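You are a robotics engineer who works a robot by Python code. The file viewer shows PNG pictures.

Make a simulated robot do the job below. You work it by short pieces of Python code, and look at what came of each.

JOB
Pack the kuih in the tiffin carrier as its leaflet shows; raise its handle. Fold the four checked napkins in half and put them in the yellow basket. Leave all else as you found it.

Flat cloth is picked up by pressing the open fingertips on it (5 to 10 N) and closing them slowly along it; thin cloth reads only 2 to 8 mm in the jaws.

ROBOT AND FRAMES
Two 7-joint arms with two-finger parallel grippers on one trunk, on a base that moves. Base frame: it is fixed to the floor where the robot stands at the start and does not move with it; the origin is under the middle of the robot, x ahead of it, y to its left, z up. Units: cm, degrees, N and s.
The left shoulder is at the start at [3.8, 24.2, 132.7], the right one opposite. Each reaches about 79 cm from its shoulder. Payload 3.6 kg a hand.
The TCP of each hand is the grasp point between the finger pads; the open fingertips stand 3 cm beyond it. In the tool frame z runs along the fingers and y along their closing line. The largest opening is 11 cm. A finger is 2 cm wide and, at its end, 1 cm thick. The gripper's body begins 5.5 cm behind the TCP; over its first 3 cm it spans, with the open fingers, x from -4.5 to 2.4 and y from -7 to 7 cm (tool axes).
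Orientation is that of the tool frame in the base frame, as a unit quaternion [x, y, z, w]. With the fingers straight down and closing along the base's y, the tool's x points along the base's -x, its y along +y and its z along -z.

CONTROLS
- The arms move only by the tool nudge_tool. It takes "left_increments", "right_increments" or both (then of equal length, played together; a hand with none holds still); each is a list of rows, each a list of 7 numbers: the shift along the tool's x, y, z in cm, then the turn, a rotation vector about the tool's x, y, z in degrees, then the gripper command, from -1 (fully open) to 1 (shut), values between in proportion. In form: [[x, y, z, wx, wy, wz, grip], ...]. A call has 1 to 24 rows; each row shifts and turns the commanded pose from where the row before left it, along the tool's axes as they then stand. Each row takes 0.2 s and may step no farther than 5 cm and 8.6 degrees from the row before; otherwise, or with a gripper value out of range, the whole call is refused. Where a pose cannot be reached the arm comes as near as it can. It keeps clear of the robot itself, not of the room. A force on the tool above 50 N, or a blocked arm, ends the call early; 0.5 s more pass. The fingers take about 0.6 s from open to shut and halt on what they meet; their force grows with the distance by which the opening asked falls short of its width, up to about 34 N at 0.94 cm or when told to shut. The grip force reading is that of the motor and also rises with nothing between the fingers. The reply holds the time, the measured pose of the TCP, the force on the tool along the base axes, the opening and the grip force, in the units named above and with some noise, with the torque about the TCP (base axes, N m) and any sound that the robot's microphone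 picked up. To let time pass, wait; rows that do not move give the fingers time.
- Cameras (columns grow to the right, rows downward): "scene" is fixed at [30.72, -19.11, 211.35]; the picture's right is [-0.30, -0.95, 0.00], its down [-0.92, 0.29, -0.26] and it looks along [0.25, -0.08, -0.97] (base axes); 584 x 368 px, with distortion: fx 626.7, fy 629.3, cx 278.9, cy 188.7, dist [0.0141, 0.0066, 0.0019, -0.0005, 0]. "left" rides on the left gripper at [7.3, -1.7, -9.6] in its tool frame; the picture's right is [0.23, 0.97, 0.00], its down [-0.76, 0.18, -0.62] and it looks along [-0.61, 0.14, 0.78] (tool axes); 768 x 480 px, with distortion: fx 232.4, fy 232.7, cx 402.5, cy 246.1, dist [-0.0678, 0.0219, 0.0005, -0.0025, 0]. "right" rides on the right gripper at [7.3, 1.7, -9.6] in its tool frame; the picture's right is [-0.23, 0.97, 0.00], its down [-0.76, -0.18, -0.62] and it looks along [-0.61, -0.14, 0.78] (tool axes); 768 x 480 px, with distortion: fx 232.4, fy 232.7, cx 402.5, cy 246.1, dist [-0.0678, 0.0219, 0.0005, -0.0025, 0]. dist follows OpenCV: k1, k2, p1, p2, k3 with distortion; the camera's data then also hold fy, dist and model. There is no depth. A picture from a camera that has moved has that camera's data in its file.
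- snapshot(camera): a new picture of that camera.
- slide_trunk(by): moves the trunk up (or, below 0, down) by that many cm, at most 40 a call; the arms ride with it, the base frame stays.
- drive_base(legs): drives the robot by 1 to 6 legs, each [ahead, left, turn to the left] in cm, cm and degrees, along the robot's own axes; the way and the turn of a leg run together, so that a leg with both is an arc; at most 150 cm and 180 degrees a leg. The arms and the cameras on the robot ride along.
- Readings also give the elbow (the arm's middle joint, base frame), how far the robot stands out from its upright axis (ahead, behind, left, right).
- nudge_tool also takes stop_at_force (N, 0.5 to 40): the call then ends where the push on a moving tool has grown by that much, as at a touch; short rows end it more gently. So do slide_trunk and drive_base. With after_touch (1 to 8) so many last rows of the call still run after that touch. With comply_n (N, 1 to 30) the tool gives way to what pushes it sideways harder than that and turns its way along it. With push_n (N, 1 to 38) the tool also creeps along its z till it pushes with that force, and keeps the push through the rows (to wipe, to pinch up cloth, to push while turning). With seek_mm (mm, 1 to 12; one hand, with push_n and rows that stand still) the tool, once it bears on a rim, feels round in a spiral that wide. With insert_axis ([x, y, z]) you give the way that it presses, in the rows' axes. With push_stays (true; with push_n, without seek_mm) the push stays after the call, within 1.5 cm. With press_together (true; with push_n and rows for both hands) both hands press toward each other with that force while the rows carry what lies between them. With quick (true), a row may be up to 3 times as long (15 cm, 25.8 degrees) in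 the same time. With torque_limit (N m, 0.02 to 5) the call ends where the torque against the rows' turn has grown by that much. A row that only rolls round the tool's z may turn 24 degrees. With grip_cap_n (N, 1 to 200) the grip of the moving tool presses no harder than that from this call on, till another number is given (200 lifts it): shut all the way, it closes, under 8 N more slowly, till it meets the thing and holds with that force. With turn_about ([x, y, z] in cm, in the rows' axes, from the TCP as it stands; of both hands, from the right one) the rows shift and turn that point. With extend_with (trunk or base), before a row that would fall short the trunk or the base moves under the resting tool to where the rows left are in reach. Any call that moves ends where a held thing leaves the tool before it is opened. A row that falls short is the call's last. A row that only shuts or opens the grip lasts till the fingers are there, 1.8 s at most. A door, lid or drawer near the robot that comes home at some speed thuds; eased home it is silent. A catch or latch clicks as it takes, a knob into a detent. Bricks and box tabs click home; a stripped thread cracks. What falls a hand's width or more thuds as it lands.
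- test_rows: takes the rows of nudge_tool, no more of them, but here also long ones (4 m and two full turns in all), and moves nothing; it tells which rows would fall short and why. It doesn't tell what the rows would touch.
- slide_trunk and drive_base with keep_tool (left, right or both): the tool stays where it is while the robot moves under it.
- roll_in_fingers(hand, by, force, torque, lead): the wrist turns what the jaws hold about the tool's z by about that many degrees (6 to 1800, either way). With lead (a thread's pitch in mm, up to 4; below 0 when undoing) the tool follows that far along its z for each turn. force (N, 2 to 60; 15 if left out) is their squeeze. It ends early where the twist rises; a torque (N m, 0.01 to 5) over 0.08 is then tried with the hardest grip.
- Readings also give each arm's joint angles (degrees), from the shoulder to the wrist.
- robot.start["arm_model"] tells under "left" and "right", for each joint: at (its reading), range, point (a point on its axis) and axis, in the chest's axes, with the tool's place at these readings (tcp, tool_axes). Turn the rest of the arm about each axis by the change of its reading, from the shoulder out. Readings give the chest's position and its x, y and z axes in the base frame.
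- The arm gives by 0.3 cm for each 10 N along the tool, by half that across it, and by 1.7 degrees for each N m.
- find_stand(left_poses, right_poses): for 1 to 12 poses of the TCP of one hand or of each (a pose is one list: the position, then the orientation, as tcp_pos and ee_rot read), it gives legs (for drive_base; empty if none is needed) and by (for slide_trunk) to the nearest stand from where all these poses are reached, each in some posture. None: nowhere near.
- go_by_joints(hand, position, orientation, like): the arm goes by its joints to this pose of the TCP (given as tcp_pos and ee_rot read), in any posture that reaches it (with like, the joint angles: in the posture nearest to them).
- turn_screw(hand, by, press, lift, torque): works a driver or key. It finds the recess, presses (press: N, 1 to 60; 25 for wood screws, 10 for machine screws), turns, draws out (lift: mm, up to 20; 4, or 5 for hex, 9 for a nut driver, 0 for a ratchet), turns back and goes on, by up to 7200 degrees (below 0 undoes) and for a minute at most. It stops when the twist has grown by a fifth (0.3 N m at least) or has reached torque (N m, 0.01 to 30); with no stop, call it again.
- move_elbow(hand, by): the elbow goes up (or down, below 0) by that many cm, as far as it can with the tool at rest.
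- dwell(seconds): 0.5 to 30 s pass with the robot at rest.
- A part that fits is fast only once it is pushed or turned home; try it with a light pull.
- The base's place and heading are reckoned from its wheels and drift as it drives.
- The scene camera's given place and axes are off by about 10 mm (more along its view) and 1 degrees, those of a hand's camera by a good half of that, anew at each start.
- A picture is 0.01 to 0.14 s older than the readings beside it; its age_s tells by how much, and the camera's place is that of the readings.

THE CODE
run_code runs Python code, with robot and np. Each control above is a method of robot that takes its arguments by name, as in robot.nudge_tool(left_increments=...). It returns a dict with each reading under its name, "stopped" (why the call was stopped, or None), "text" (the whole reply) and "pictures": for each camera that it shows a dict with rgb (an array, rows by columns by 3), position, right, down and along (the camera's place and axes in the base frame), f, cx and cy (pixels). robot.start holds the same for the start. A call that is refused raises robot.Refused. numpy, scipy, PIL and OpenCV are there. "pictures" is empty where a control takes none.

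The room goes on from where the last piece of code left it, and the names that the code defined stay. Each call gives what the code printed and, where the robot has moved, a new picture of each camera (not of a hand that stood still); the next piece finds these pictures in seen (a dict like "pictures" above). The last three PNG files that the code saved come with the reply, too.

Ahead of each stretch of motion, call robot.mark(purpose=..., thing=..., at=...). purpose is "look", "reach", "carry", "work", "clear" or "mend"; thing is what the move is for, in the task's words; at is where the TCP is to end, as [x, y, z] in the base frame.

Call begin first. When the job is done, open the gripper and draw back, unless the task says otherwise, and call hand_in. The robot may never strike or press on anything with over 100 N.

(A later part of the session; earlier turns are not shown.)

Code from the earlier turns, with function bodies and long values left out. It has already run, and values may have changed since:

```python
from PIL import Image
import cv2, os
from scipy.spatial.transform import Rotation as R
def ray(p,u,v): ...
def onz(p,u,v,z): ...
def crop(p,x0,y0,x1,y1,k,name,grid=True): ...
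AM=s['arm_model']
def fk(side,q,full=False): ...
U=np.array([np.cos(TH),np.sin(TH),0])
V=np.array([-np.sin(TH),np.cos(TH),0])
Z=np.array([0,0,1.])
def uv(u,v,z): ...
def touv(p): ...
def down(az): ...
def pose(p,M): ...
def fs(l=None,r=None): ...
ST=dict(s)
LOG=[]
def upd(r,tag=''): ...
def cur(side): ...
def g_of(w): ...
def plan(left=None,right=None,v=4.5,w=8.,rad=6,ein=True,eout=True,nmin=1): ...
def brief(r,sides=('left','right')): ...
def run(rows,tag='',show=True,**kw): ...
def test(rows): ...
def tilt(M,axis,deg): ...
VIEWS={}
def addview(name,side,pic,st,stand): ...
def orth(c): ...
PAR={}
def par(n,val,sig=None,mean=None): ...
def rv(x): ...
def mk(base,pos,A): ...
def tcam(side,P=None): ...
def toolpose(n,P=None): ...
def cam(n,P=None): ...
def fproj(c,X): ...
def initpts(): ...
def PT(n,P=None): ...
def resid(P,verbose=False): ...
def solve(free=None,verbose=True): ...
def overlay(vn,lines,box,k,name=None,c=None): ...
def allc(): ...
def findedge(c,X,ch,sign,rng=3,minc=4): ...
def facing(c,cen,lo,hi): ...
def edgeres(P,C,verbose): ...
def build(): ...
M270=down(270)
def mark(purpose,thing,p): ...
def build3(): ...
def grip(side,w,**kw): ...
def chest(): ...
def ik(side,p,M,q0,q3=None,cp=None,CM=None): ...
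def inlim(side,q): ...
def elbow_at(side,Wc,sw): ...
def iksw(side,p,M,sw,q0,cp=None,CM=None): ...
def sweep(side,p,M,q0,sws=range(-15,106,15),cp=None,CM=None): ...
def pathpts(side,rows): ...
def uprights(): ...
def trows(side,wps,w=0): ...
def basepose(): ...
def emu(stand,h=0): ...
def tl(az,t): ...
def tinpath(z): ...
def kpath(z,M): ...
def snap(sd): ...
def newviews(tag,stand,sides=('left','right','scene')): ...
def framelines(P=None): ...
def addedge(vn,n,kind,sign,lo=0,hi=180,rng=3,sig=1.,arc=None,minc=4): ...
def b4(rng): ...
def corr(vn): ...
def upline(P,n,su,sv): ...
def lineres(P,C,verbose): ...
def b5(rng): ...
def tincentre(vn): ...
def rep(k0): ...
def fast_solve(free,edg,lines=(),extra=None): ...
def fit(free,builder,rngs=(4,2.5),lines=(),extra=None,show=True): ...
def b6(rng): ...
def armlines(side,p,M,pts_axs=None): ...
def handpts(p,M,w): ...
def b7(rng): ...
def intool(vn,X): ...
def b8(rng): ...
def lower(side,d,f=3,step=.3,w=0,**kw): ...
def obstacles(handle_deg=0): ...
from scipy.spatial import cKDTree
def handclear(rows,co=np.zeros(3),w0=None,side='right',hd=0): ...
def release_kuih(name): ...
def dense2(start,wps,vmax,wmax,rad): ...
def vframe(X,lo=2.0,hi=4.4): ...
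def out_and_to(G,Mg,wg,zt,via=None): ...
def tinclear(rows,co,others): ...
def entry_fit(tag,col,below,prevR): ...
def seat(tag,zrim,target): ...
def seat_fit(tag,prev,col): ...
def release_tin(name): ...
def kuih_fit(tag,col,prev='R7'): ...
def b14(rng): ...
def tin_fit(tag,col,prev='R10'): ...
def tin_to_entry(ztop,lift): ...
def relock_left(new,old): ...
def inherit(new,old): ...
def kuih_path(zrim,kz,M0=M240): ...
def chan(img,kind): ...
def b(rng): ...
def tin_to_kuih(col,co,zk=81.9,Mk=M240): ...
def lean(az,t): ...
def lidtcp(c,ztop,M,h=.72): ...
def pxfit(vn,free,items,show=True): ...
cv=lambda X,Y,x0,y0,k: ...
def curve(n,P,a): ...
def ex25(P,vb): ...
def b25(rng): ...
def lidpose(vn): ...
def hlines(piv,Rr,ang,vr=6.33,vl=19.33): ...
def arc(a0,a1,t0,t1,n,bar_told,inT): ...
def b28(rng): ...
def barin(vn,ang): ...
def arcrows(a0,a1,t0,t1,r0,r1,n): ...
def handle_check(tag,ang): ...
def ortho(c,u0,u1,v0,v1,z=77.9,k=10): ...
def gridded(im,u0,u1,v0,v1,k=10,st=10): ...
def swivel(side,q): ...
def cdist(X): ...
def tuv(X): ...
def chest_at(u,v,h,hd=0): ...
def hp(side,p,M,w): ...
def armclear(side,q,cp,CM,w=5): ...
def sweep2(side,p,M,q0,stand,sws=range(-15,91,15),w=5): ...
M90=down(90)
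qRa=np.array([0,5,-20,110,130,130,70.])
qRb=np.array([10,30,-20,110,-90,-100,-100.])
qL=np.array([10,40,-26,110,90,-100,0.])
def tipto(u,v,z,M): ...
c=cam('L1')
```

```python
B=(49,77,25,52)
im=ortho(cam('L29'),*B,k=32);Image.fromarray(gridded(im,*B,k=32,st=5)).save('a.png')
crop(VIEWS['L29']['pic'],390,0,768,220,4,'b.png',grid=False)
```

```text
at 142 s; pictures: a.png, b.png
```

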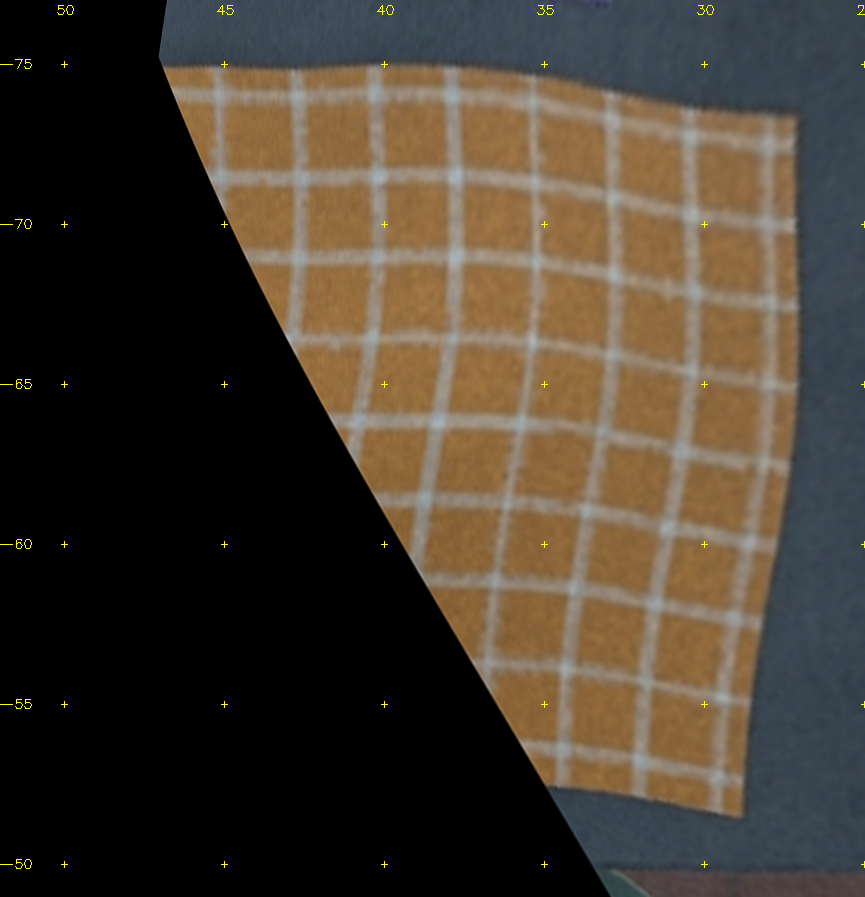

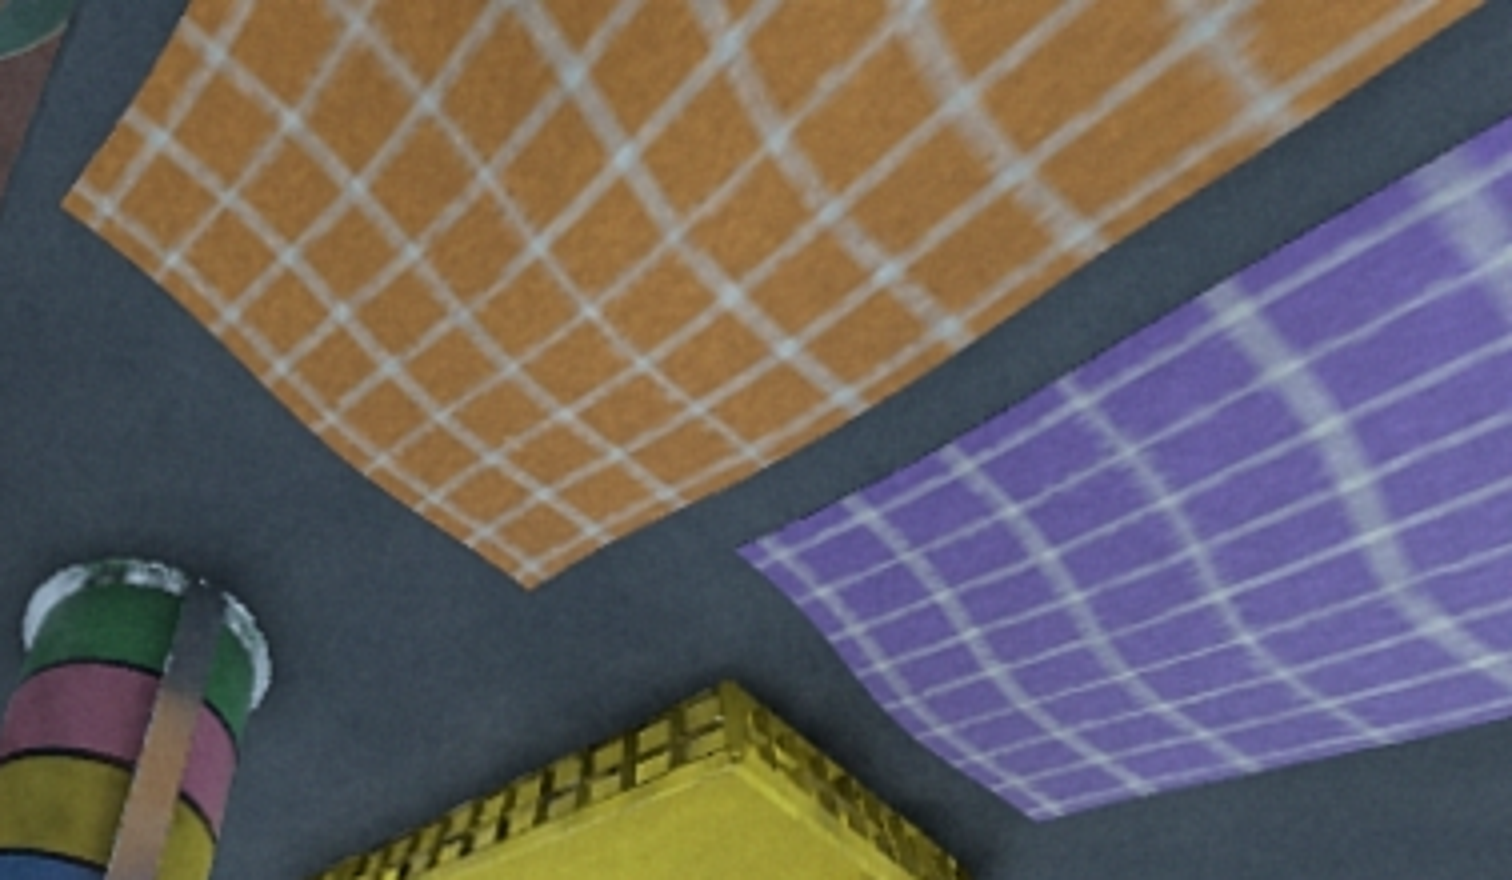

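```python
def dik(side,q,P1,M1,Wt=None,n=None):
    "follow a straight line in chest frame with least joint motion"
    q=np.array(q,float);P0,M0=fk(side,q);rvv=R.from_matrix(M1@M0.T).as_rotvec();Wt=np.ones(7) if Wt is None else Wt
    n=n or int(max(np.linalg.norm(P1-P0)/1.5,np.degrees(np.linalg.norm(rvv))/3))+1
    for f in np.r_[np.linspace(0,1,n+1)[1:],1,1]:
        Pt=P0+(P1-P0)*f;Mt=R.from_rotvec(rvv*f).as_matrix()@M0
        P,Mm,pts,axs=fk(side,q,True)
        e=np.r_[Pt-P,20*R.from_matrix(Mt@Mm.T).as_rotvec()];J=np.r_[np.cross(axs,P-pts).T,20*axs.T]*Wt
        q+=np.degrees(Wt*(J.T@np.linalg.solve(J@J.T+.05*np.eye(6),e)))
    return q
def stq(n):
    for L_ in LOG:
        if L_['tag']==n: return np.array(L_['st']['right_joint angles'],float)
for a,b_ in[('5','6'),('8','9'),('11','12'),('21','22'),('25','26'),('26','27'),('27','28'),('28','29'),('6','7'),('12','13'),('22','23'),('4','5')]:
    q0,q1=stq(a),stq(b_);q=dik('right',q0,*fk('right',q1))
    print(a,b_,'sw0 %.0f real %.0f pred %.0f'%(swivel('right',q0)[0],swivel('right',q1)[0],swivel('right',q)[0]))
print(touv(PT('leafL')),touv(PT('leafR')))
```

```text
5 6 sw0 -10 real -5 pred -10
8 9 sw0 -3 real -1 pred -7
11 12 sw0 -8 real -3 pred -8
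21 22 sw0 -1 real -3 pred -3
25 26 sw0 -3 real -4 pred -9
26 27 sw0 -4 real 18 pred 32
27 28 sw0 18 real 22 pred 23
28 29 sw0 22 real 22 pred 22
6 7 sw0 -5 real 9 pred 24
12 13 sw0 -3 real 5 pred 10
22 23 sw0 -3 real -7 pred 16
4 5 sw0 9 real -10 pred -34
[95.94 -3.12 77.9 ] [ 89.5  -44.64  78.08]
at 142 s; pictures: none, as the robot has not moved
```

```python
def evalp(side,poses,stand,sws,q0):
    cp,CM=chest_at(*stand);out=[]
    for sw in sws:
        cl=99;mg=99;Dm=0;q=q0
        for p,M in poses:
            Wc=CM.T@(p-19*M[:,2]-cp);Dm=max(Dm,np.linalg.norm(Wc-np.array(AM[side]['point'][1])))
            q_=iksw(side,p,M,sw,q,cp,CM)
            if q_ is None: cl=-99;continue
            q=q_;c,E=armclear(side,q,cp,CM);cl=min(cl,*c);mg=min(mg,inlim(side,q))
        out.append('sw%d cl %.1f mg %.0f'%(sw,cl,mg))
    return 'D %.1f '%Dm+'; '.join(out)
def laypath(side,t0=25,t1=30,vc=14.8):
    M0=M270 if side=='right' else M90;v=vc+(-7.5 if side=='right' else 7.5);o=[]
    for u,z,t in((97,108,t0),(98,95,t0),(98,86.5,t0),(91,80,t1),(89.5,82,t1),(90,92,t1)):
        M=tilt(M0,V,-t);o.append((tipto(u,v,z,M),M))
    return o
for st_ in[(36,14,0,0),(36,10,0,0),(36,7,0,0),(36,10,-4,0),(36,7,-4,0),(36,7,-4,5),(34,8,-6,0),(36,4,-6,5)]:
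    print(st_,'\n   R',evalp('right',laypath('right'),st_,(-10,0,15),qRa),'\n   L',evalp('left',laypath('left'),st_,(20,35,50),qL))
```

```text
(36, 14, 0, 0) 
   R D 58.1 sw-10 cl -1.4 mg 2; sw0 cl 0.0 mg 7; sw15 cl 1.5 mg 3 
   L D 57.7 sw20 cl 4.9 mg 18; sw35 cl 5.8 mg 22; sw50 cl 6.3 mg 25
(36, 10, 0, 0) 
   R D 59.4 sw-10 cl -0.2 mg -2; sw0 cl 1.1 mg 4; sw15 cl 2.2 mg 3 
   L D 56.7 sw20 cl 4.3 mg 22; sw35 cl 5.3 mg 27; sw50 cl 6.0 mg 31
(36, 7, 0, 0) 
   R D 60.6 sw-10 cl -99.0 mg -4; sw0 cl -99.0 mg 1; sw15 cl -99.0 mg 8 
   L D 56.1 sw20 cl 3.6 mg 25; sw35 cl 4.9 mg 30; sw50 cl 5.8 mg 35
(36, 10, -4, 0) 
   R D 57.4 sw-10 cl -0.4 mg -3; sw0 cl 0.9 mg 2; sw15 cl 2.2 mg 8 
   L D 54.6 sw20 cl 4.4 mg 24; sw35 cl 5.5 mg 30; sw50 cl 6.2 mg 35
(36, 7, -4, 0) 
   R D 58.6 sw-10 cl 0.5 mg -6; sw0 cl 1.5 mg -1; sw15 cl 2.6 mg 7 
   L D 54.0 sw20 cl 3.8 mg 26; sw35 cl 5.1 mg 33; sw50 cl 5.9 mg 38
(36, 7, -4, 5) 
   R D 56.7 sw-10 cl 0.6 mg -2; sw0 cl 1.6 mg 4; sw15 cl 2.9 mg 11 
   L D 55.9 sw20 cl 3.6 mg 21; sw35 cl 4.9 mg 26; sw50 cl 5.7 mg 31
(34, 8, -6, 0) 
   R D 59.0 sw-10 cl -0.0 mg -5; sw0 cl 1.1 mg -0; sw15 cl 2.3 mg 7 
   L D 55.0 sw20 cl 3.9 mg 25; sw35 cl 5.1 mg 31; sw50 cl 5.9 mg 36
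(36, 4, -6, 5) 
   R D 57.1 sw-10 cl 1.3 mg -5; sw0 cl 2.2 mg 0; sw15 cl 3.3 mg 8 
   L D 54.6 sw20 cl 3.0 mg 24; sw35 cl 4.5 mg 31; sw50 cl 5.5 mg 36
at 142 s; pictures: none, as the robot has not moved
```

```python
def laypath(side,t0=20,t1=22,vc=14.3,hs=8):
    M0=M270 if side=='right' else M90;v=vc+(-hs if side=='right' else hs);o=[]
    for u,z,t in((97,100,t0),(97.5,86,t0),(91,80,t1),(90,82,t1),(91,92,t1)):
        M=tilt(M0,V,-t);o.append((tipto(u,v,z,M),M))
    return o
for st_ in[(36,10,-4,0),(36,10,-8,0),(36,8,-6,3),(36,6,-8,5),(35,8,-10,3),(36,8,-14,3)]:
    print(st_,'\n   R',evalp('right',laypath('right'),st_,(0,10,20),qRa),'\n   L',evalp('left',laypath('left'),st_,(20,35,50),qL))
NAP=dict(orange=(63.3,38.6,-4),red=(63.5,64.3,-.5),purple=(88.2,43.1,-1),teal=(88,68.7,-4.8))
def pinchposes(nm,side,hs=7.8,zs=(86,77.8)):
    u,v,a=NAP[nm];s_=-1 if side=='right' else 1;M=down(a+(270 if side=='right' else 90));a=np.radians(a)
    return [(tipto(u-s_*hs*np.sin(a),v+s_*hs*np.cos(a),z,M),M) for z in zs]
for nm,sts in dict(orange=[(28,40,8,0),(26,41,0,0),(24,40,-6,0),(22,38,-6,3)],red=[(24,58,-6,3),(26,55,-6,3),(22,60,-6,3)],purple=[(34,50,-14,-5),(33,52,-18,-8),(35,49,-12,0),(35,48,-16,3)],teal=[(33,50,-20,15),(29,62,-20,3),(28,64,-24,3)]).items():
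    for st_ in sts:
        print(nm,st_,'\n   R',evalp('right',pinchposes(nm,'right'),st_,(-10,5,20),qRa),'\n   L',evalp('left',pinchposes(nm,'left'),st_,(20,35,50),qL))
```

```text
(36, 10, -4, 0) 
   R D 58.0 sw0 cl 2.8 mg 5; sw10 cl 3.9 mg 10; sw20 cl 4.9 mg 2 
   L D 55.6 sw20 cl 5.6 mg 23; sw35 cl 7.1 mg 28; sw50 cl 8.3 mg 33
(36, 10, -8, 0) 
   R D 56.3 sw0 cl 2.6 mg 4; sw10 cl 3.9 mg 9; sw20 cl 5.0 mg 6 
   L D 53.8 sw20 cl 5.8 mg 24; sw35 cl 7.4 mg 30; sw50 cl 8.5 mg 35
(36, 8, -6, 3) 
   R D 56.7 sw0 cl 3.3 mg 5; sw10 cl 4.4 mg 10; sw20 cl 5.4 mg 6 
   L D 55.5 sw20 cl 5.0 mg 22; sw35 cl 6.7 mg 28; sw50 cl 7.9 mg 32
(36, 6, -8, 5) 
   R D 55.9 sw0 cl 3.8 mg 5; sw10 cl 4.9 mg 10; sw20 cl 5.9 mg 9 
   L D 55.0 sw20 cl 4.5 mg 22; sw35 cl 6.3 mg 28; sw50 cl 7.6 mg 33
(35, 8, -10, 3) 
   R D 55.9 sw0 cl 3.1 mg 4; sw10 cl 4.4 mg 9; sw20 cl 5.5 mg 8 
   L D 54.7 sw20 cl 5.1 mg 22; sw35 cl 6.8 mg 28; sw50 cl 8.0 mg 33
(36, 8, -14, 3) 
   R D 53.6 sw0 cl 3.2 mg 3; sw10 cl 4.6 mg 9; sw20 cl 5.8 mg 14 
   L D 52.3 sw20 cl 5.6 mg 17; sw35 cl 7.3 mg 25; sw50 cl 8.4 mg 35
orange (28, 40, 8, 0) 
   R D 53.9 sw-10 cl 2.1 mg 14; sw5 cl 2.1 mg 7; sw20 cl 2.1 mg -4 
   L D 55.4 sw20 cl 22.1 mg 23; sw35 cl 22.1 mg 28; sw50 cl 22.1 mg 30
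orange (26, 41, 0, 0) 
   R D 48.5 sw-10 cl 2.1 mg 12; sw5 cl 2.1 mg 18; sw20 cl 2.1 mg 6 
   L D 50.9 sw20 cl 22.1 mg 25; sw35 cl 22.1 mg 31; sw50 cl 22.1 mg 35
orange (24, 40, -6, 0) 
   R D 46.0 sw-10 cl 2.1 mg 4; sw5 cl 2.1 mg 1; sw20 cl 2.1 mg 9 
   L D 47.8 sw20 cl 22.1 mg 12; sw35 cl 22.1 mg 23; sw50 cl 22.1 mg 36
orange (22, 38, -6, 3) 
   R D 47.1 sw-10 cl 2.1 mg 7; sw5 cl 2.1 mg 5; sw20 cl 2.1 mg 11 
   L D 49.7 sw20 cl 22.1 mg 17; sw35 cl 22.1 mg 26; sw50 cl 22.1 mg 36
red (24, 58, -6, 3) 
   R D 48.5 sw-10 cl 27.7 mg 5; sw5 cl 23.8 mg 9; sw20 cl 18.5 mg 12 
   L D 46.3 sw20 cl 47.9 mg 9; sw35 cl 47.9 mg 22; sw50 cl 47.9 mg 35
red (26, 55, -6, 3) 
   R D 48.6 sw-10 cl 25.8 mg 4; sw5 cl 21.5 mg 9; sw20 cl 16.3 mg 12 
   L D 44.2 sw20 cl 47.9 mg 5; sw35 cl 47.9 mg 19; sw50 cl 47.9 mg 34
red (22, 60, -6, 3) 
   R D 49.1 sw-10 cl 27.7 mg 6; sw5 cl 25.5 mg 10; sw20 cl 20.4 mg 11 
   L D 48.4 sw20 cl 47.9 mg 14; sw35 cl 47.9 mg 25; sw50 cl 47.9 mg 37
purple (34, 50, -14, -5) 
   R D 55.1 sw-10 cl 7.8 mg 5; sw5 cl 4.5 mg 12; sw20 cl 0.8 mg 9 
   L D 55.4 sw20 cl 34.1 mg 17; sw35 cl 34.1 mg 22; sw50 cl 34.1 mg 27
purple (33, 52, -18, -8) 
   R D 55.3 sw-10 cl 9.0 mg 4; sw5 cl 5.7 mg 5; sw20 cl 2.2 mg 10 
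   L D 54.3 sw20 cl 34.1 mg 3; sw35 cl 34.1 mg 15; sw50 cl 34.1 mg 27
purple (35, 49, -12, 0) 
   R D 53.3 sw-10 cl 7.4 mg 9; sw5 cl 3.6 mg 8; sw20 cl -0.4 mg 10 
   L D 57.0 sw20 cl 34.1 mg 12; sw35 cl 34.1 mg 17; sw50 cl 34.1 mg 20
purple (35, 48, -16, 3) 
   R D 50.4 sw-10 cl -99.0 mg 11; sw5 cl -99.0 mg 19; sw20 cl -99.0 mg 19 
   L D 56.1 sw20 cl 34.1 mg 10; sw35 cl 34.1 mg 16; sw50 cl 34.1 mg 20
teal (33, 50, -20, 15) 
   R D 55.0 sw-10 cl 13.2 mg -2; sw5 cl 12.2 mg -5; sw20 cl 10.9 mg 2 
   L D 57.6 sw20 cl 53.5 mg 19; sw35 cl 55.0 mg 23; sw50 cl 56.0 mg 27
teal (29, 62, -20, 3) 
   R D 57.4 sw-10 cl 23.7 mg -0; sw5 cl 22.2 mg 6; sw20 cl 20.4 mg 12 
   L D 57.3 sw20 cl 56.9 mg 17; sw35 cl 57.0 mg 24; sw50 cl 57.0 mg 28
teal (28, 64, -24, 3) 
   R D 56.8 sw-10 cl 25.2 mg 1; sw5 cl 23.7 mg 2; sw20 cl 21.8 mg 7 
   L D 57.9 sw20 cl 57.0 mg 15; sw35 cl 57.0 mg 21; sw50 cl 57.0 mg 24
at 142 s; pictures: none, as the robot has not moved
```

```python
def simrows(side,rows,cp=None,CM=None,q=None,dsw=(0,)):
    "predicted postures along the rows; least clearance to the carrier"
    if cp is None: cp,CM=chest()
    q=np.array(ST[side+'_joint angles'],float) if q is None else q;best=(99,);mg=99;sws=[]
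    for i,(p,M) in enumerate(pathpts(side,rows)):
        q=dik(side,q,CM.T@(p-cp),CM.T@M);sws.append(swivel(side,q)[0]);mg=min(mg,inlim(side,q))
        c,E=armclear(side,q,cp,CM,w=7)
        if min(c)<best[0]: best=(round(min(c),1),i,np.round(c,1))
    print(side,'clear',best,'margin %.0f'%mg,'sw',np.round(sws[::max(1,len(sws)//5)]+sws[-1:]),'q end',np.round(q));return q
SO=(24,40,3);E_=emu(SO)
pR,MR=E_(uv(62.8,31,117),down(266));pL,ML=E_(uv(63.85,47,117),down(86))
p,M=cur('right')
rows=plan(right=[(p-5.5*M[:,2],M,4.5),(pR,MR,7)],left=[(pL,ML,7)],v=3.5,w=7,rad=2.5)
print(touv(pR),touv(pL));test(rows);handclear(rows,hd=90)
qr=simrows('right',rows);ql=simrows('left',rows)
for (a,Ma),(b_,Mb) in zip(pathpts('left',rows),pathpts('right',rows)):
    print(touv(a),touv(b_),round(cKDTree(hp('left',a,Ma,9)).query(hp('right',b_,Mb,7))[0].min(),1))
```

```text
[ 66.32  11.21 117.  ] [ 68.15  27.13 117.  ]
8 rows: right hand would fall short: row 8 (row 8: joint 5, 6 at its end (1 is at the shoulder); short by 0.4 cm and 2.0 degrees; another posture of the arm reaches the last pose; with extend_with the robot looks for a place from which the rows are in reach)
hand to carrier (1.83, 0, array([ 62.31,  13.02, 110.31]), array([1.  , 2.25, 3.  ]))
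right clear (np.float64(1.6), 0, array([21.5, 14. ,  1.6])) margin -29 sw [22. 24. 33. 44. 48. 49. 50. 51. 51. 51.] q end [ 52.  23. -52. 113. 138. 193.  64.]
left clear (np.float64(8.4), 7, array([33.9, 23.2,  8.4])) margin 16 sw [51. 50. 49. 49. 51. 54. 57. 61. 62. 62.] q end [  65.   18.  -67.  103.  121. -139.   32.]
[ 55.1   37.09 105.06] [ 62.59  13.02 109.81] 19.2
[ 56.01  36.39 105.9 ] [ 61.88  13.02 111.05] 18.0
[ 57.75  35.07 107.49] [ 60.68  12.98 113.45] 16.2
[ 59.79  33.51 109.35] [ 61.11  12.69 114.84] 14.4
[ 61.83  31.96 111.22] [ 62.17  12.37 115.45] 12.5
[ 63.86  30.4  113.08] [ 63.51  11.99 115.95] 10.6
[ 65.9   28.85 114.95] [ 64.85  11.62 116.45] 8.9
[ 67.43  27.68 116.35] [ 65.85  11.34 116.82] 7.6
[ 68.15  27.13 117.  ] [ 66.32  11.21 117.  ] 7.0
at 142 s; pictures: scene
```

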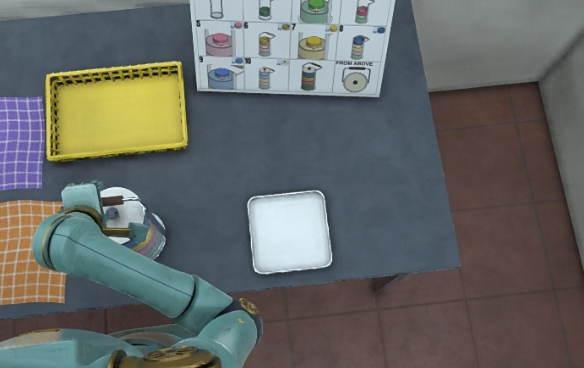

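```python
p,M=cur('right');pe=p-6*M[:,2]
rows=plan(right=[(pe,M,7)],v=2.5);test(rows)
mark('clear','handle of the tiffin carrier',pe)
r=run(rows,grip_cap_n=200)
def legto(stand,true=(0,0,0)):
    "leg from the present place to stand (u,v,heading rel. table); true = estimated error of the reckoned place"
    b,Q=basepose();h=ST['robot x, y, heading'][2]
    return b,Q,h
b,Q=basepose();print(touv(b),ST['robot x, y, heading'],PAR['d2'])
print(robot.drive_base.__doc__)
```

```text
4 rows: every row is in reach
t 143.2 stopped: None
 right uv[ 59.6   13.05 115.01] az 270.1 z[ 0.5  -0.   -0.87] F[0.29 0.06 0.3 ] M[0.01 0.06 0.01] open 6.96 gf 0.0 q[ 43  26 -70 140 128 164  98] el[ 51.36 -13.27 119.39]
  | right joints allow a turn about the tool's z of: [70.0, -310.0]
[28.  22.1  0. ] [31.76, 16.24, -11.0] [ 0.21 -0.1  -0.1 ]
None
at 143 s; pictures: scene, right
```

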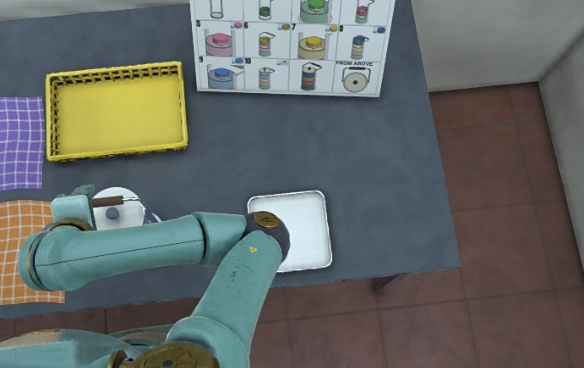

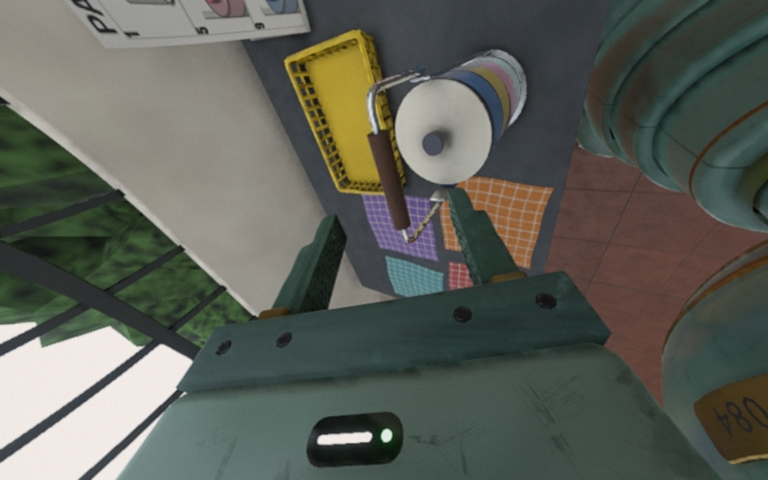

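```python
newviews('31',2);inherit('R31','R28');inherit('L31','L6')
print(swivel('right',ST['right_joint angles'])[0])
for st_ in [(24,40,-6,3),(22,45,-6,0),(20,46,-6,0),(18,44,-6,0),(22,48,-6,-3),(16,42,-6,0)]:
    print(st_,'\n   R',evalp('right',pinchposes('orange','right',zs=(95,86,77.8)),st_,(0,20,35,50),qRa),'\n   L',evalp('left',pinchposes('orange','left'),st_,(35,50,65),qL))
    cp,CM=chest_at(*st_);q=np.array(ST['right_joint angles']);o=[]
    for p,M in pinchposes('orange','right',zs=(95,86,77.8)):
        q=dik('right',q,CM.T@(p-cp),CM.T@M);o.append((round(swivel('right',q)[0]),np.round(q[4:6]),np.round(armclear('right',q,cp,CM)[0],1)))
    print('   ',o)
    for sw in(20,35,50):
        p,M=pinchposes('orange','right')[1];q=iksw('right',p,M,sw,qRa,cp,CM);print('      sw',sw,np.round(q),np.round(armclear('right',q,cp,CM)[0],1))
```

```text
52.63804913629242
(24, 40, -6, 3) 
   R D 45.0 sw0 cl -99.0 mg -3; sw20 cl -99.0 mg 6; sw35 cl -99.0 mg -1; sw50 cl -0.2 mg 9 
   L D 48.8 sw35 cl 22.1 mg 25; sw50 cl 22.1 mg 35; sw65 cl 22.1 mg 38
    [(45, array([153., 167.]), array([3.1, 1.4, 2.1])), (31, array([148., 148.]), array([7.8, 2.2, 2.1])), (18, array([148., 127.]), array([12.5,  4. ,  2.1]))]
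      sw 20 [ 18.   8. -34.  95. 150. 126.  87.] [12.1  3.8  2.1]
      sw 35 [ 25.  17. -46.  95. 165. 120. 102.] [9.1 1.9 2.1]
      sw 50 [  34.   23.  -60.   95. -179.  111.  116.] [ 6.4 -0.2  2.1]
(22, 45, -6, 0) 
   R D 46.2 sw0 cl -99.0 mg 1; sw20 cl -99.0 mg 9; sw35 cl -99.0 mg -3; sw50 cl 2.0 mg -14 
   L D 51.3 sw35 cl 22.1 mg 25; sw50 cl 22.1 mg 29; sw65 cl 22.1 mg 32
    [(45, array([157., 162.]), array([6.2, 3.1, 2.1])), (33, array([153., 144.]), array([10.5,  4.1,  2.1])), (21, array([153., 125.]), array([14.6,  5. ,  2.1]))]
      sw 20 [ 20.   9. -29.  91. 152. 125.  79.] [14.8  5.1  2.1]
      sw 35 [ 26.  17. -41.  91. 167. 119.  94.] [12.   3.7  2.1]
      sw 50 [  34.   24.  -55.   91. -178.  110.  108.] [9.3 2.  2.1]
(20, 46, -6, 0) 
   R D 47.6 sw0 cl -99.0 mg 6; sw20 cl -99.0 mg 11; sw35 cl -99.0 mg -4; sw50 cl 2.1 mg -15 
   L D 53.2 sw35 cl 22.1 mg 22; sw50 cl 22.1 mg 26; sw65 cl 22.1 mg 28
    [(44, array([158., 160.]), array([7.6, 3.8, 2.1])), (32, array([154., 142.]), array([11.6,  4.5,  2.1])), (22, array([154., 123.]), array([15.4,  5.4,  2.1]))]
      sw 20 [ 22.   9. -27.  87. 153. 123.  78.] [15.7  5.5  2.1]
      sw 35 [ 28.  17. -40.  87. 168. 117.  91.] [13.   4.2  2.1]
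      sw 50 [  36.   24.  -54.   87. -176.  109.  105.] [10.4  2.7  2.1]
(18, 44, -6, 0) 
   R D 49.6 sw0 cl -99.0 mg 12; sw20 cl -99.0 mg 9; sw35 cl 2.1 mg -16; sw50 cl 2.1 mg -16 
   L D 53.9 sw35 cl 22.1 mg 23; sw50 cl 22.1 mg 27; sw65 cl 22.1 mg 29
    [(43, array([157., 158.]), array([8.2, 4.1, 2.1])), (30, array([154., 140.]), array([12. ,  4.6,  2.1])), (19, array([154., 121.]), array([15.5,  5.4,  2.1]))]
      sw 20 [ 27.   6. -29.  80. 155. 121.  80.] [15.4  5.4  2.1]
      sw 35 [ 32.  13. -42.  80. 170. 115.  93.] [12.9  4.1  2.1]
      sw 50 [  39.   20.  -56.   80. -175.  107.  105.] [10.5  2.8  2.1]
(22, 48, -6, -3) 
   R D 46.7 sw0 cl -99.0 mg 3; sw20 cl -99.0 mg 11; sw35 cl -99.0 mg -3; sw50 cl 2.1 mg -14 
   L D 51.7 sw35 cl 22.1 mg 24; sw50 cl 22.1 mg 28; sw65 cl 22.1 mg 30
    [(45, array([159., 160.]), array([7.8, 3.9, 2.1])), (34, array([155., 143.]), array([11.9,  4.6,  2.1])), (23, array([155., 123.]), array([15.7,  5.5,  2.1]))]
      sw 20 [ 20.   9. -28.  90. 152. 124.  75.] [16.3  5.7  2.1]
      sw 35 [ 26.  18. -40.  90. 167. 118.  89.] [13.5  4.5  2.1]
      sw 50 [  34.   24.  -54.   90. -177.  110.  103.] [10.9  3.   2.1]
(16, 42, -6, 0) 
   R D 51.7 sw0 cl -99.0 mg 15; sw20 cl -99.0 mg 7; sw35 cl 2.1 mg -2; sw50 cl 2.1 mg -14 
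   L D 54.7 sw35 cl 22.1 mg 24; sw50 cl 22.1 mg 28; sw65 cl 22.1 mg 30
    [(40, array([156., 156.]), array([9.1, 4.5, 2.1])), (28, array([153., 138.]), array([12.5,  4.8,  2.1])), (17, array([154., 118.]), array([15.6,  5.4,  2.1]))]
      sw 20 [ 31.   3. -31.  73. 157. 117.  83.] [15.2  5.3  2.1]
      sw 35 [ 36.  10. -44.  73. 172. 112.  94.] [12.9  4.2  2.1]
      sw 50 [  43.   15.  -58.   73. -173.  105.  106.] [10.8  3.   2.1]
at 143 s; pictures: none, as the robot has not moved
```

```python
DR=np.zeros(3)  # true minus reckoned place of the base (u,v,heading)
def drive(stand,purpose,thing,side='right'):
    b,Q=basepose();h=ST['robot x, y, heading'][2]
    bt=b+DR[0]*U+DR[1]*V;ht=h+DR[2];d=rv([0,0,-ht])@(uv(stand[0],stand[1],0)-bt);turn=-11.2+stand[2]-ht
    if abs(turn)<.6: turn=0.
    if turn:  # way and turn run together: give the leg along the mean heading
        d=rv([0,0,-turn/2])@d*(np.radians(turn/2)/np.sin(np.radians(turn/2)))
    p=cur(side)[0];pe=uv(stand[0],stand[1],0)+rv([0,0,turn])@(p-b)
    mark(purpose,thing,pe)
    leg=[round(float(d[0]),1),round(float(d[1]),1),round(float(turn),1)];print('leg',leg)
    r=upd(robot.drive_base(legs=[leg]));brief(r);print('base',touv(basepose()[0]),ST['robot x, y, heading'][2]+11.2);return r
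def trunk(by,purpose,thing,side='right'):
    mark(purpose,thing,cur(side)[0]+by*Z)
    r=upd(robot.slide_trunk(by=by));brief(r);cp,CM=chest();print('chest',touv(cp-basepose()[0]),'pitch',np.degrees(np.arcsin(-CM[2,0])),ST['stands out']);return r
r=drive((20,45,0),'reach','orange checked napkin')
if not r['stopped']: r=trunk(-14,'reach','orange checked napkin')
```

```text
leg [-7.9, 22.9, 0.0]
t 146.1 stopped: None
 left uv[ 47.1   60.38 105.04] az 108.6 z[ 0.   -0.57 -0.82] F[ 0.22 -0.06 -0.1 ] M[-0.    0.01 -0.02] open 10.99 gf 0.0 q[  0  43 -26 129  91 -93  -3] el[ 24.95  89.66 116.71]
 right uv[ 51.64  36.3  115.01] az 270.1 z[ 0.5   0.   -0.87] F[0.24 0.35 0.4 ] M[-0.02  0.07 -0.01] open 6.96 gf 0.1 q[ 43  26 -70 140 129 164  98] el[ 43.35  10.12 119.39]
base [20.2  45.14  0.  ] 0.5
t 148.4 stopped: None
 left uv[47.07 60.41 91.14] az 108.6 z[ 0.   -0.57 -0.82] F[0.1  0.02 0.  ] M[-0.    0.01 -0.01] open 10.99 gf 0.1 q[ 19  60 -51 133  84 -68  -1] el[ 31.19  95.27 109.8 ]
 right uv[ 51.56  36.31 101.07] az 270.1 z[ 0.5   0.   -0.87] F[0.33 0.37 0.7 ] M[-0.02  0.1   0.  ] open 6.96 gf 0.1 q[ 54  27 -79 144 133 164 108] el[ 47.75   9.66 107.8 ]
chest [  3.02   0.11 126.58] pitch 4.910528091290736 [36.0, 32.0, 57.0, 42.0]
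at 148 s; pictures: scene, right, left
```

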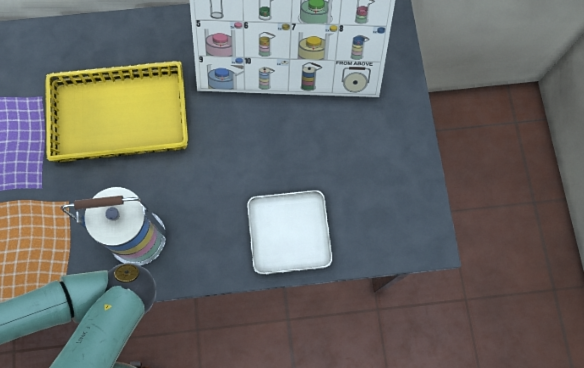

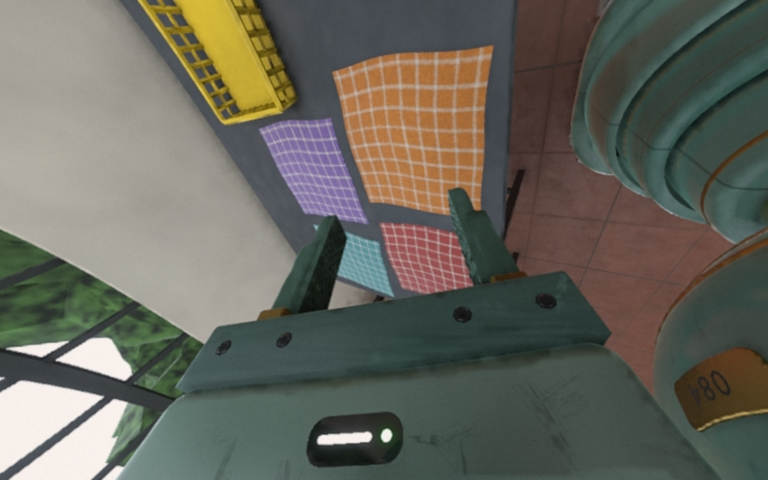

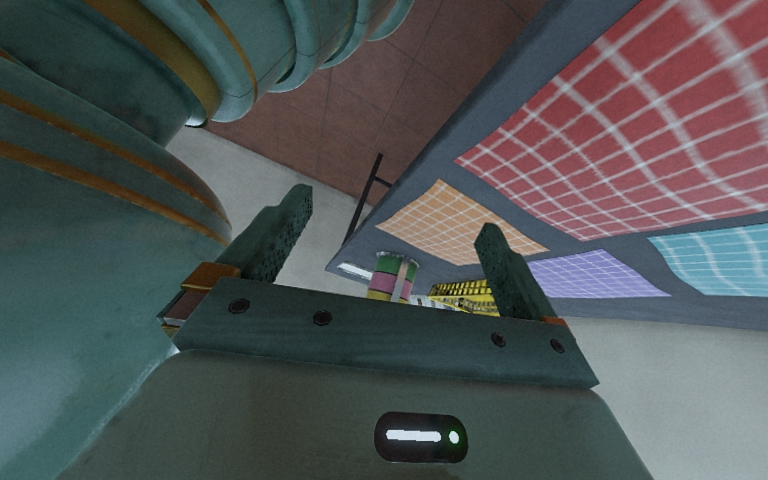

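```python
par('d3',PAR['d2'],[1,1,1]);newviews('32',3)
B=(44,108,18,84)
Image.fromarray(np.hstack([gridded(ortho(cam(n),*B,k=12),*B,k=12) for n in('R32','L32')])).save('a.png')
print(swivel('right',ST['right_joint angles'])[0],swivel('left',ST['left_joint angles'])[0])
rows=plan(right=[(uv(62.8,32.5,88),down(266),7)],left=[(uv(63.85,47.5,88),down(86),7)],v=3,w=6)
test(rows);qr=simrows('right',rows);ql=simrows('left',rows)
cp,CM=chest();q=np.array(ST['right_joint angles'])
for p,M in pathpts('right',rows):
    q=dik('right',q,CM.T@(p-cp),CM.T@M);c,E=armclear('right',q,cp,CM);print(round(swivel('right',q)[0]),np.round(q),np.round(c,1),np.round(E))
```

```text
62.552062808828246 74.16665562866051
9 rows: every row is in reach
right clear (np.float64(3.7), 9, array([9.6, 4.3, 3.7])) margin -0 sw [62. 54. 46. 42. 39. 39.] q end [ 34.  19. -44.  98. 164. 135.  90.]
left clear (np.float64(23.3), 9, array([49.5, 23.3, 23.3])) margin 11 sw [74. 66. 61. 60. 60. 61.] q end [  56.   11.  -73.   84.   88. -113.    9.]
62 [ 54.  27. -79. 144. 133. 164. 108.] [ 6.5  7.2 17. ] [ 48.  10. 108.]
59 [ 50.  27. -74. 142. 135. 161. 107.] [ 7.   7.7 15.9] [ 46.   9. 106.]
54 [ 43.  28. -67. 138. 140. 155. 104.] [ 8.3  8.9 14. ] [ 44.   9. 105.]
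49 [ 38.  27. -60. 133. 145. 150. 102.] [ 9.6  9.5 11.8] [ 43.   9. 103.]
46 [ 35.  26. -55. 127. 150. 145. 100.] [10.4  9.2  9.7] [ 42.  10. 102.]
44 [ 34.  24. -51. 121. 154. 142.  98.] [10.7  8.4  7.8] [ 41.  10. 102.]
42 [ 33.  23. -48. 114. 158. 140.  95.] [10.7  7.3  6.3] [ 41.  11. 101.]
40 [ 33.  21. -46. 107. 161. 137.  93.] [10.3  5.9  5.1] [ 41.  12. 101.]
39 [ 34.  19. -44. 101. 163. 136.  91.] [9.9 4.8 4.1] [ 42.  13. 101.]
39 [ 34.  19. -44.  98. 164. 135.  90.] [9.6 4.3 3.7] [ 42.  13. 101.]
at 148 s; pictures: scene, a.png
```

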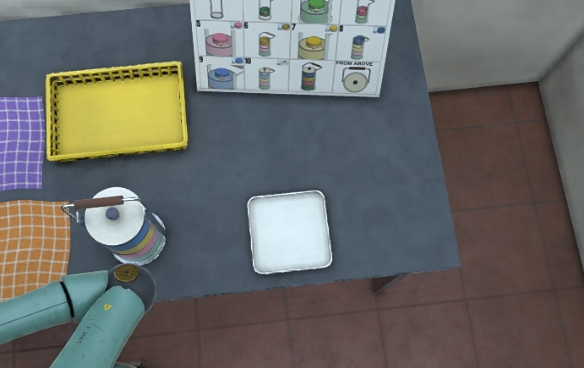

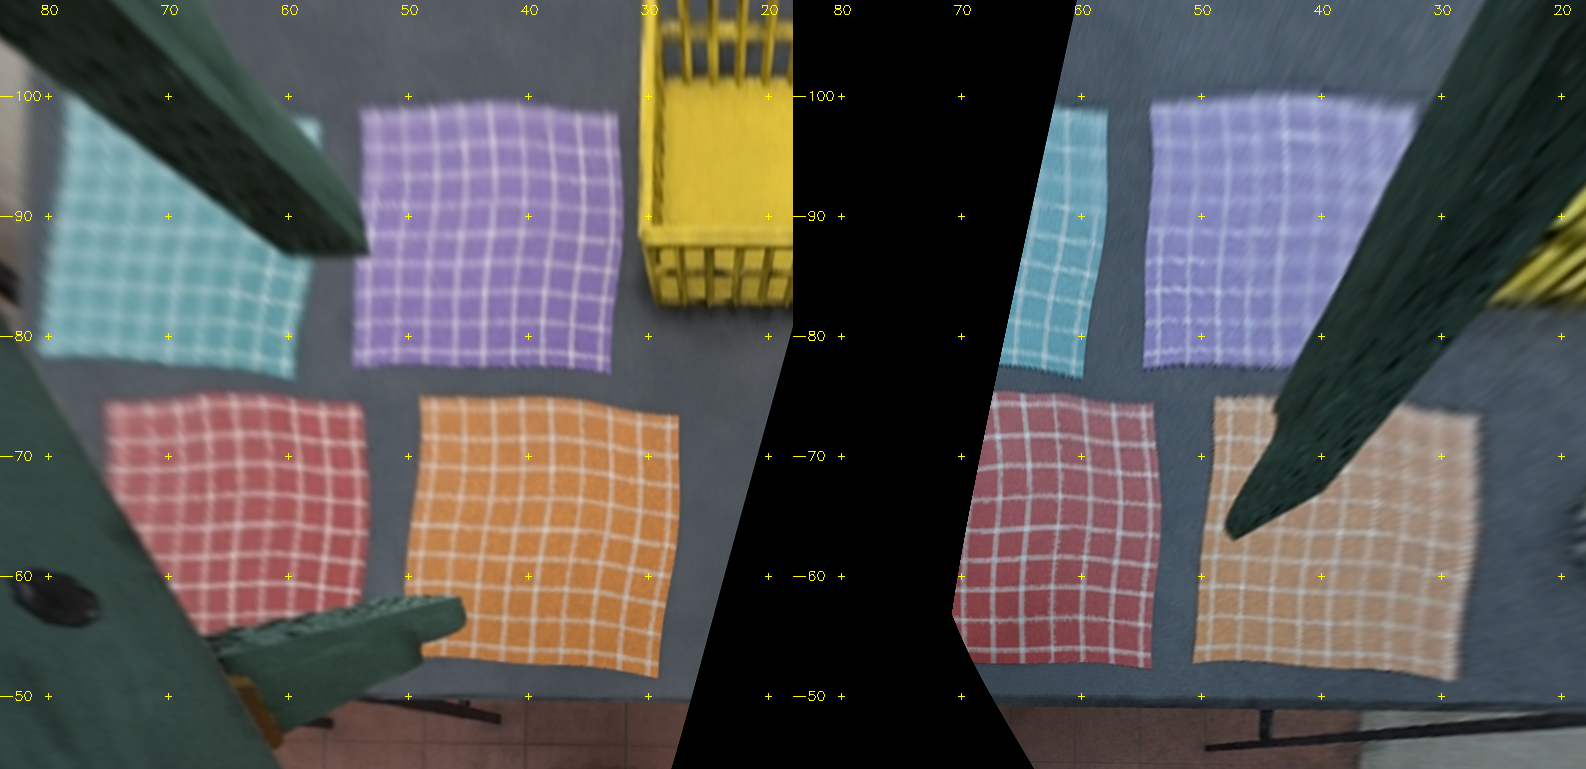

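```python
PAR['d3']=PAR['d2']+np.r_[(-0.3*V-0.05*U)[:2],0]
pR=uv(62.75,32.2,86.5);pL=uv(63.8,47.5,86.5)
rows=plan(right=[(pR,down(266),7)],left=[(pL,down(86),7)],v=3,w=6)
mark('reach','orange checked napkin',pR)
r=run(rows)
def nviews(tag,stand,B,k=20,z=77.9,name='a.png',sides='RL'):
    newviews(tag,stand);ims=[]
    for s_ in sides:
        n=s_+tag;im=gridded(ortho(cam(n),*B,z=z,k=k),*B,k=k,st=5)
        for sd in('left','right'):
            p,M=toolpose(sd[0].upper()+tag);w=ST[sd+'_opening']
            for sg in(-1,1):
                P_=[touv(p+M@np.array([x,sg*(w/2+t),3])) for x,t in((-1,0),(1,0),(1,1),(-1,1))]
                cv2.polylines(im,[np.array([[(B[3]-q[1])*k,(B[1]-q[0])*k] for q in P_]).round().astype(np.int32)],True,(255,0,0),1)
        ims.append(im)
    Image.fromarray(np.hstack(ims)).save(name)
nviews('33',3,(47,79,22,56),k=24)
cp,CM=chest();print(armclear('right',ST['right_joint angles'],cp,CM),swivel('right',ST['right_joint angles'])[0])
```

```text
t 151.0 stopped: None
 left uv[63.75 47.49 86.44] az 85.9 z[ 0.  0. -1.] F[0.1  0.02 0.  ] M[ 0.01  0.   -0.01] open 6.93 gf 0.1 q[  54   10  -73   82   86 -111    7] el[ 49.35  72.56 106.81]
 right uv[62.78 32.25 86.42] az 266.2 z[-0.  0. -1.] F[-0.04  0.2   0.3 ] M[-0.02 -0.    0.01] open 6.96 gf 0.1 q[ 27  11 -32  97 148 140  75] el[39.29 16.77 98.69]
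  | left joints allow a turn about the tool's z of: [170.0, -180.0]
  | right joints allow a turn about the tool's z of: [90.0, -260.0]
((np.float64(12.795121805985868), np.float64(5.709234143684778), np.float64(3.4998714111198197)), array([39.22, 16.78, 98.66])) 24.96738880508776
at 151 s; pictures: scene, right, left, a.png
```

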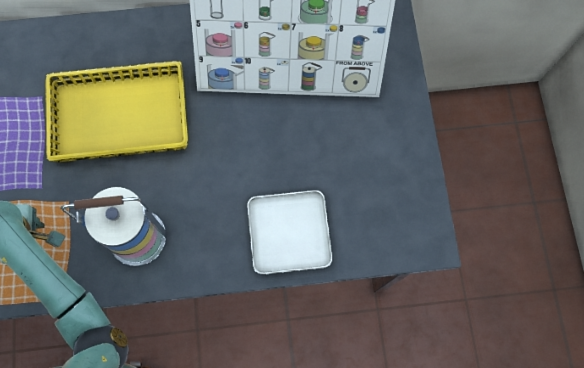

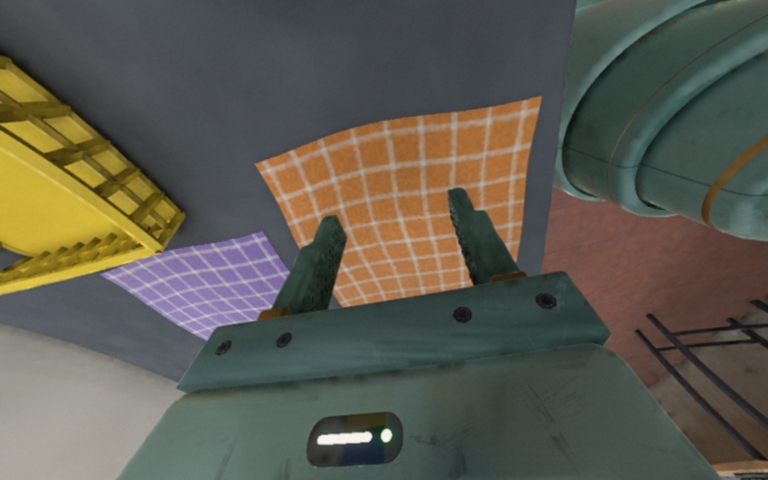

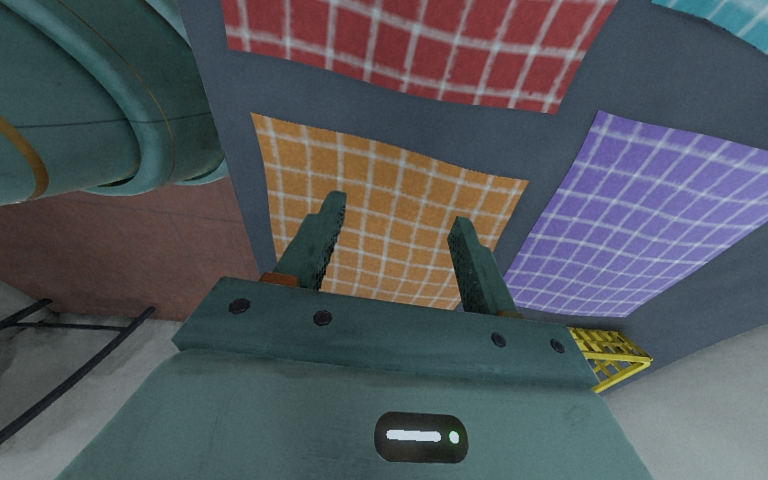

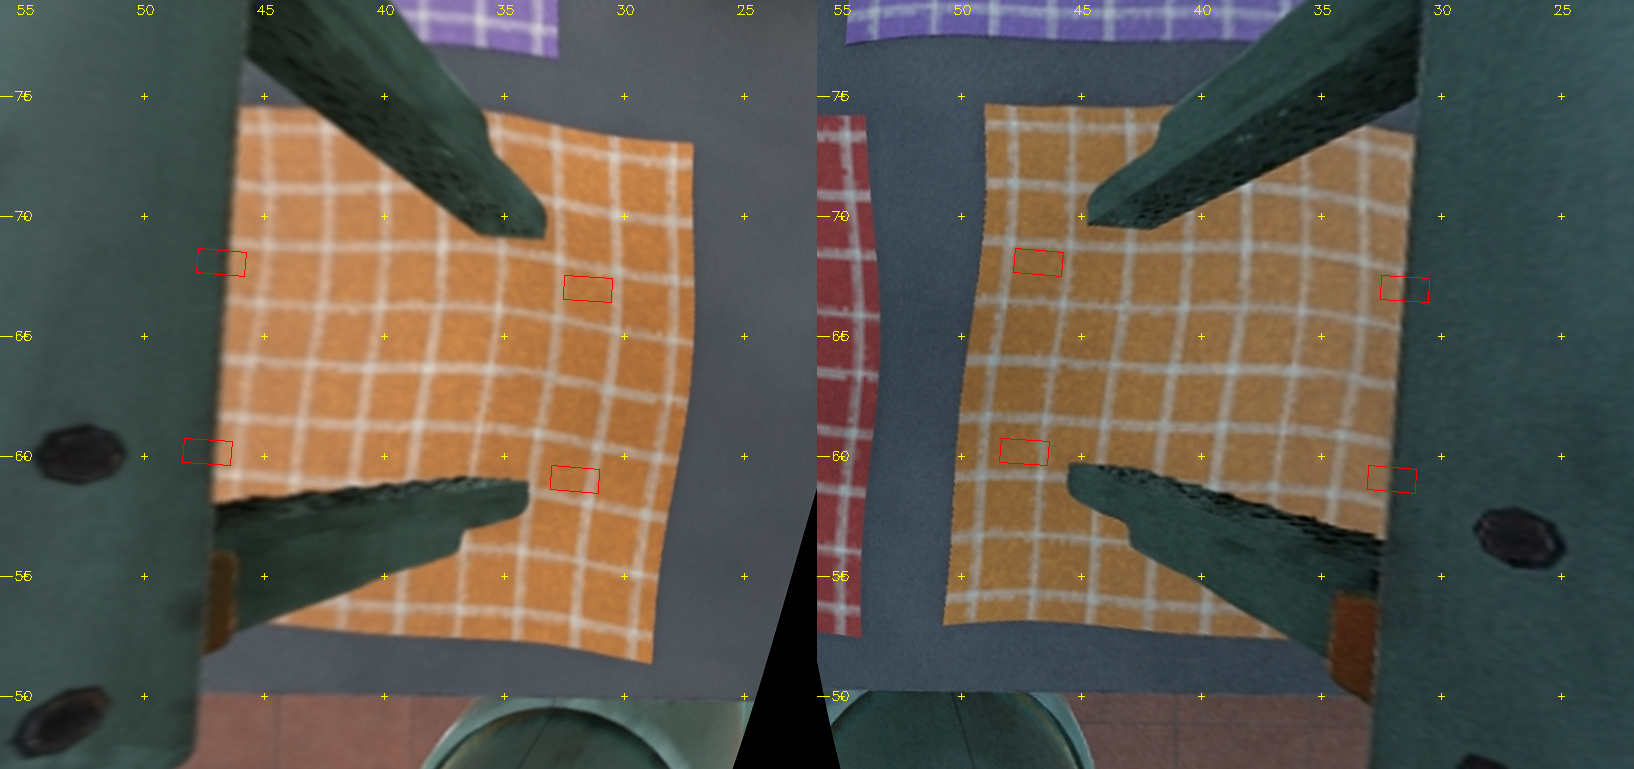

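```python
pR=cur('right')[0]-0.27*U-0.7*V;pL=cur('left')[0]-0.27*U
for sd,p in(('right',pR),('left',pL)):
    p[2]=81.3-corr(sd[0].upper()+'33')[2]
print(touv(pR),touv(pL),corr('R33'),corr('L33'))
rows=plan(right=[(pR,down(266),7)],left=[(pL,down(86),7)],v=1.8,w=6)
mark('reach','orange checked napkin',pR-0.4*Z)
r=run(rows)
still=[[0,0,0,0,0,0,g_of(7)]]*4
r=run({'left':still,'right':still},push_n=7,push_stays=True)
print(r['text'])
```

```text
[62.51 31.55 81.3 ] [63.48 47.49 81.45] [ 0.14 -0.5   0.  ] [ 0.29 -0.49 -0.15]
t 152.5 stopped: None
 left uv[63.54 47.46 81.35] az 85.9 z[ 0.  0. -1.] F[ 0.1   0.02 -0.3 ] M[0. 0. 0.] open 6.93 gf 0.0 q[  50    8  -74   74   77 -102   -1] el[ 47.95  71.37 105.11]
 right uv[62.5  31.57 81.25] az 265.8 z[ 0. -0. -1.] F[0.1  0.02 0.6 ] M[0.02 0.01 0.01] open 6.96 gf 0.1 q[ 20   3 -22  90 142 128  71] el[35.87 20.68 96.91]
  | left joints allow a turn about the tool's z of: [170.0, -190.0]
  | right joints allow a turn about the tool's z of: [40.0, -260.0]
t 153.5 stopped: None
 left uv[63.46 47.44 81.15] az 86.0 z[ 0.  0. -1.] F[-0.57  1.82  6.  ] M[ 0.03 -0.06  0.02] open 6.93 gf 0.0 q[  50    8  -74   74   77 -102   -1] el[ 47.86  71.35 105.  ]
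 right uv[62.57 31.55 80.9 ] az 265.9 z[-0. -0. -1.] F[-1.12 -0.53  9.2 ] M[-0.1   0.29  0.03] open 6.96 gf 0.1 q[ 20   2 -22  89 142 127  71] el[35.92 20.87 97.01]
  | left joints allow a turn about the tool's z of: [170.0, -190.0]
  | right joints allow a turn about the tool's z of: [40.0, -260.0]
t: 153.5
left_tcp_pos: [71.47, 34.21, 81.15]
left_ee_rot: [0.794, 0.607, 0.002, 0.001]
left_contact_force: [-0.2, 1.9, 6.0]
left_mean force: [-0.51, 1.47, 4.96]
left_still pressing with: 7
left_moment: [0.02, -0.07, 0.02]
left_opening: 6.93
left_grasp_force: 0.0
left_joint angles: [50.2, 8.4, -74.0, 74.1, 76.9, -101.7, -1.2]
left_elbow: [60.81, 60.69, 105.0]
right_tcp_pos: [67.51, 18.8, 80.9]
right_ee_rot: [-0.607, 0.795, 0.0, -0.002]
right_contact_force: [-1.2, -0.3, 9.2]
right_mean force: [-0.19, -0.21, 3.94]
right_still pressing with: 7
right_moment: [-0.04, 0.3, 0.03]
right_opening: 6.96
right_grasp_force: 0.1
right_joint angles: [19.7, 2.5, -22.0, 88.8, 142.5, 127.4, 71.4]
right_elbow: [39.29, 13.5, 97.01]
left joints allow a turn about the tool's z of: [170.0, -190.0]
right joints allow a turn about the tool's z of: [40.0, -260.0]
trunk travel left (down, up): [-37.9, 38.4]
robot x, y, heading: [28.58, 40.36, -10.7]
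stands out: [49.0, 32.0, 33.0, 30.0]
chest position: [31.53, 39.93, 126.61]
chest axes: [[0.9783, -0.1887, -0.0851], [0.1894, 0.9819, -0.0002], [0.0836, -0.0159, 0.9964]]
at 154 s; pictures: scene, right, left
```

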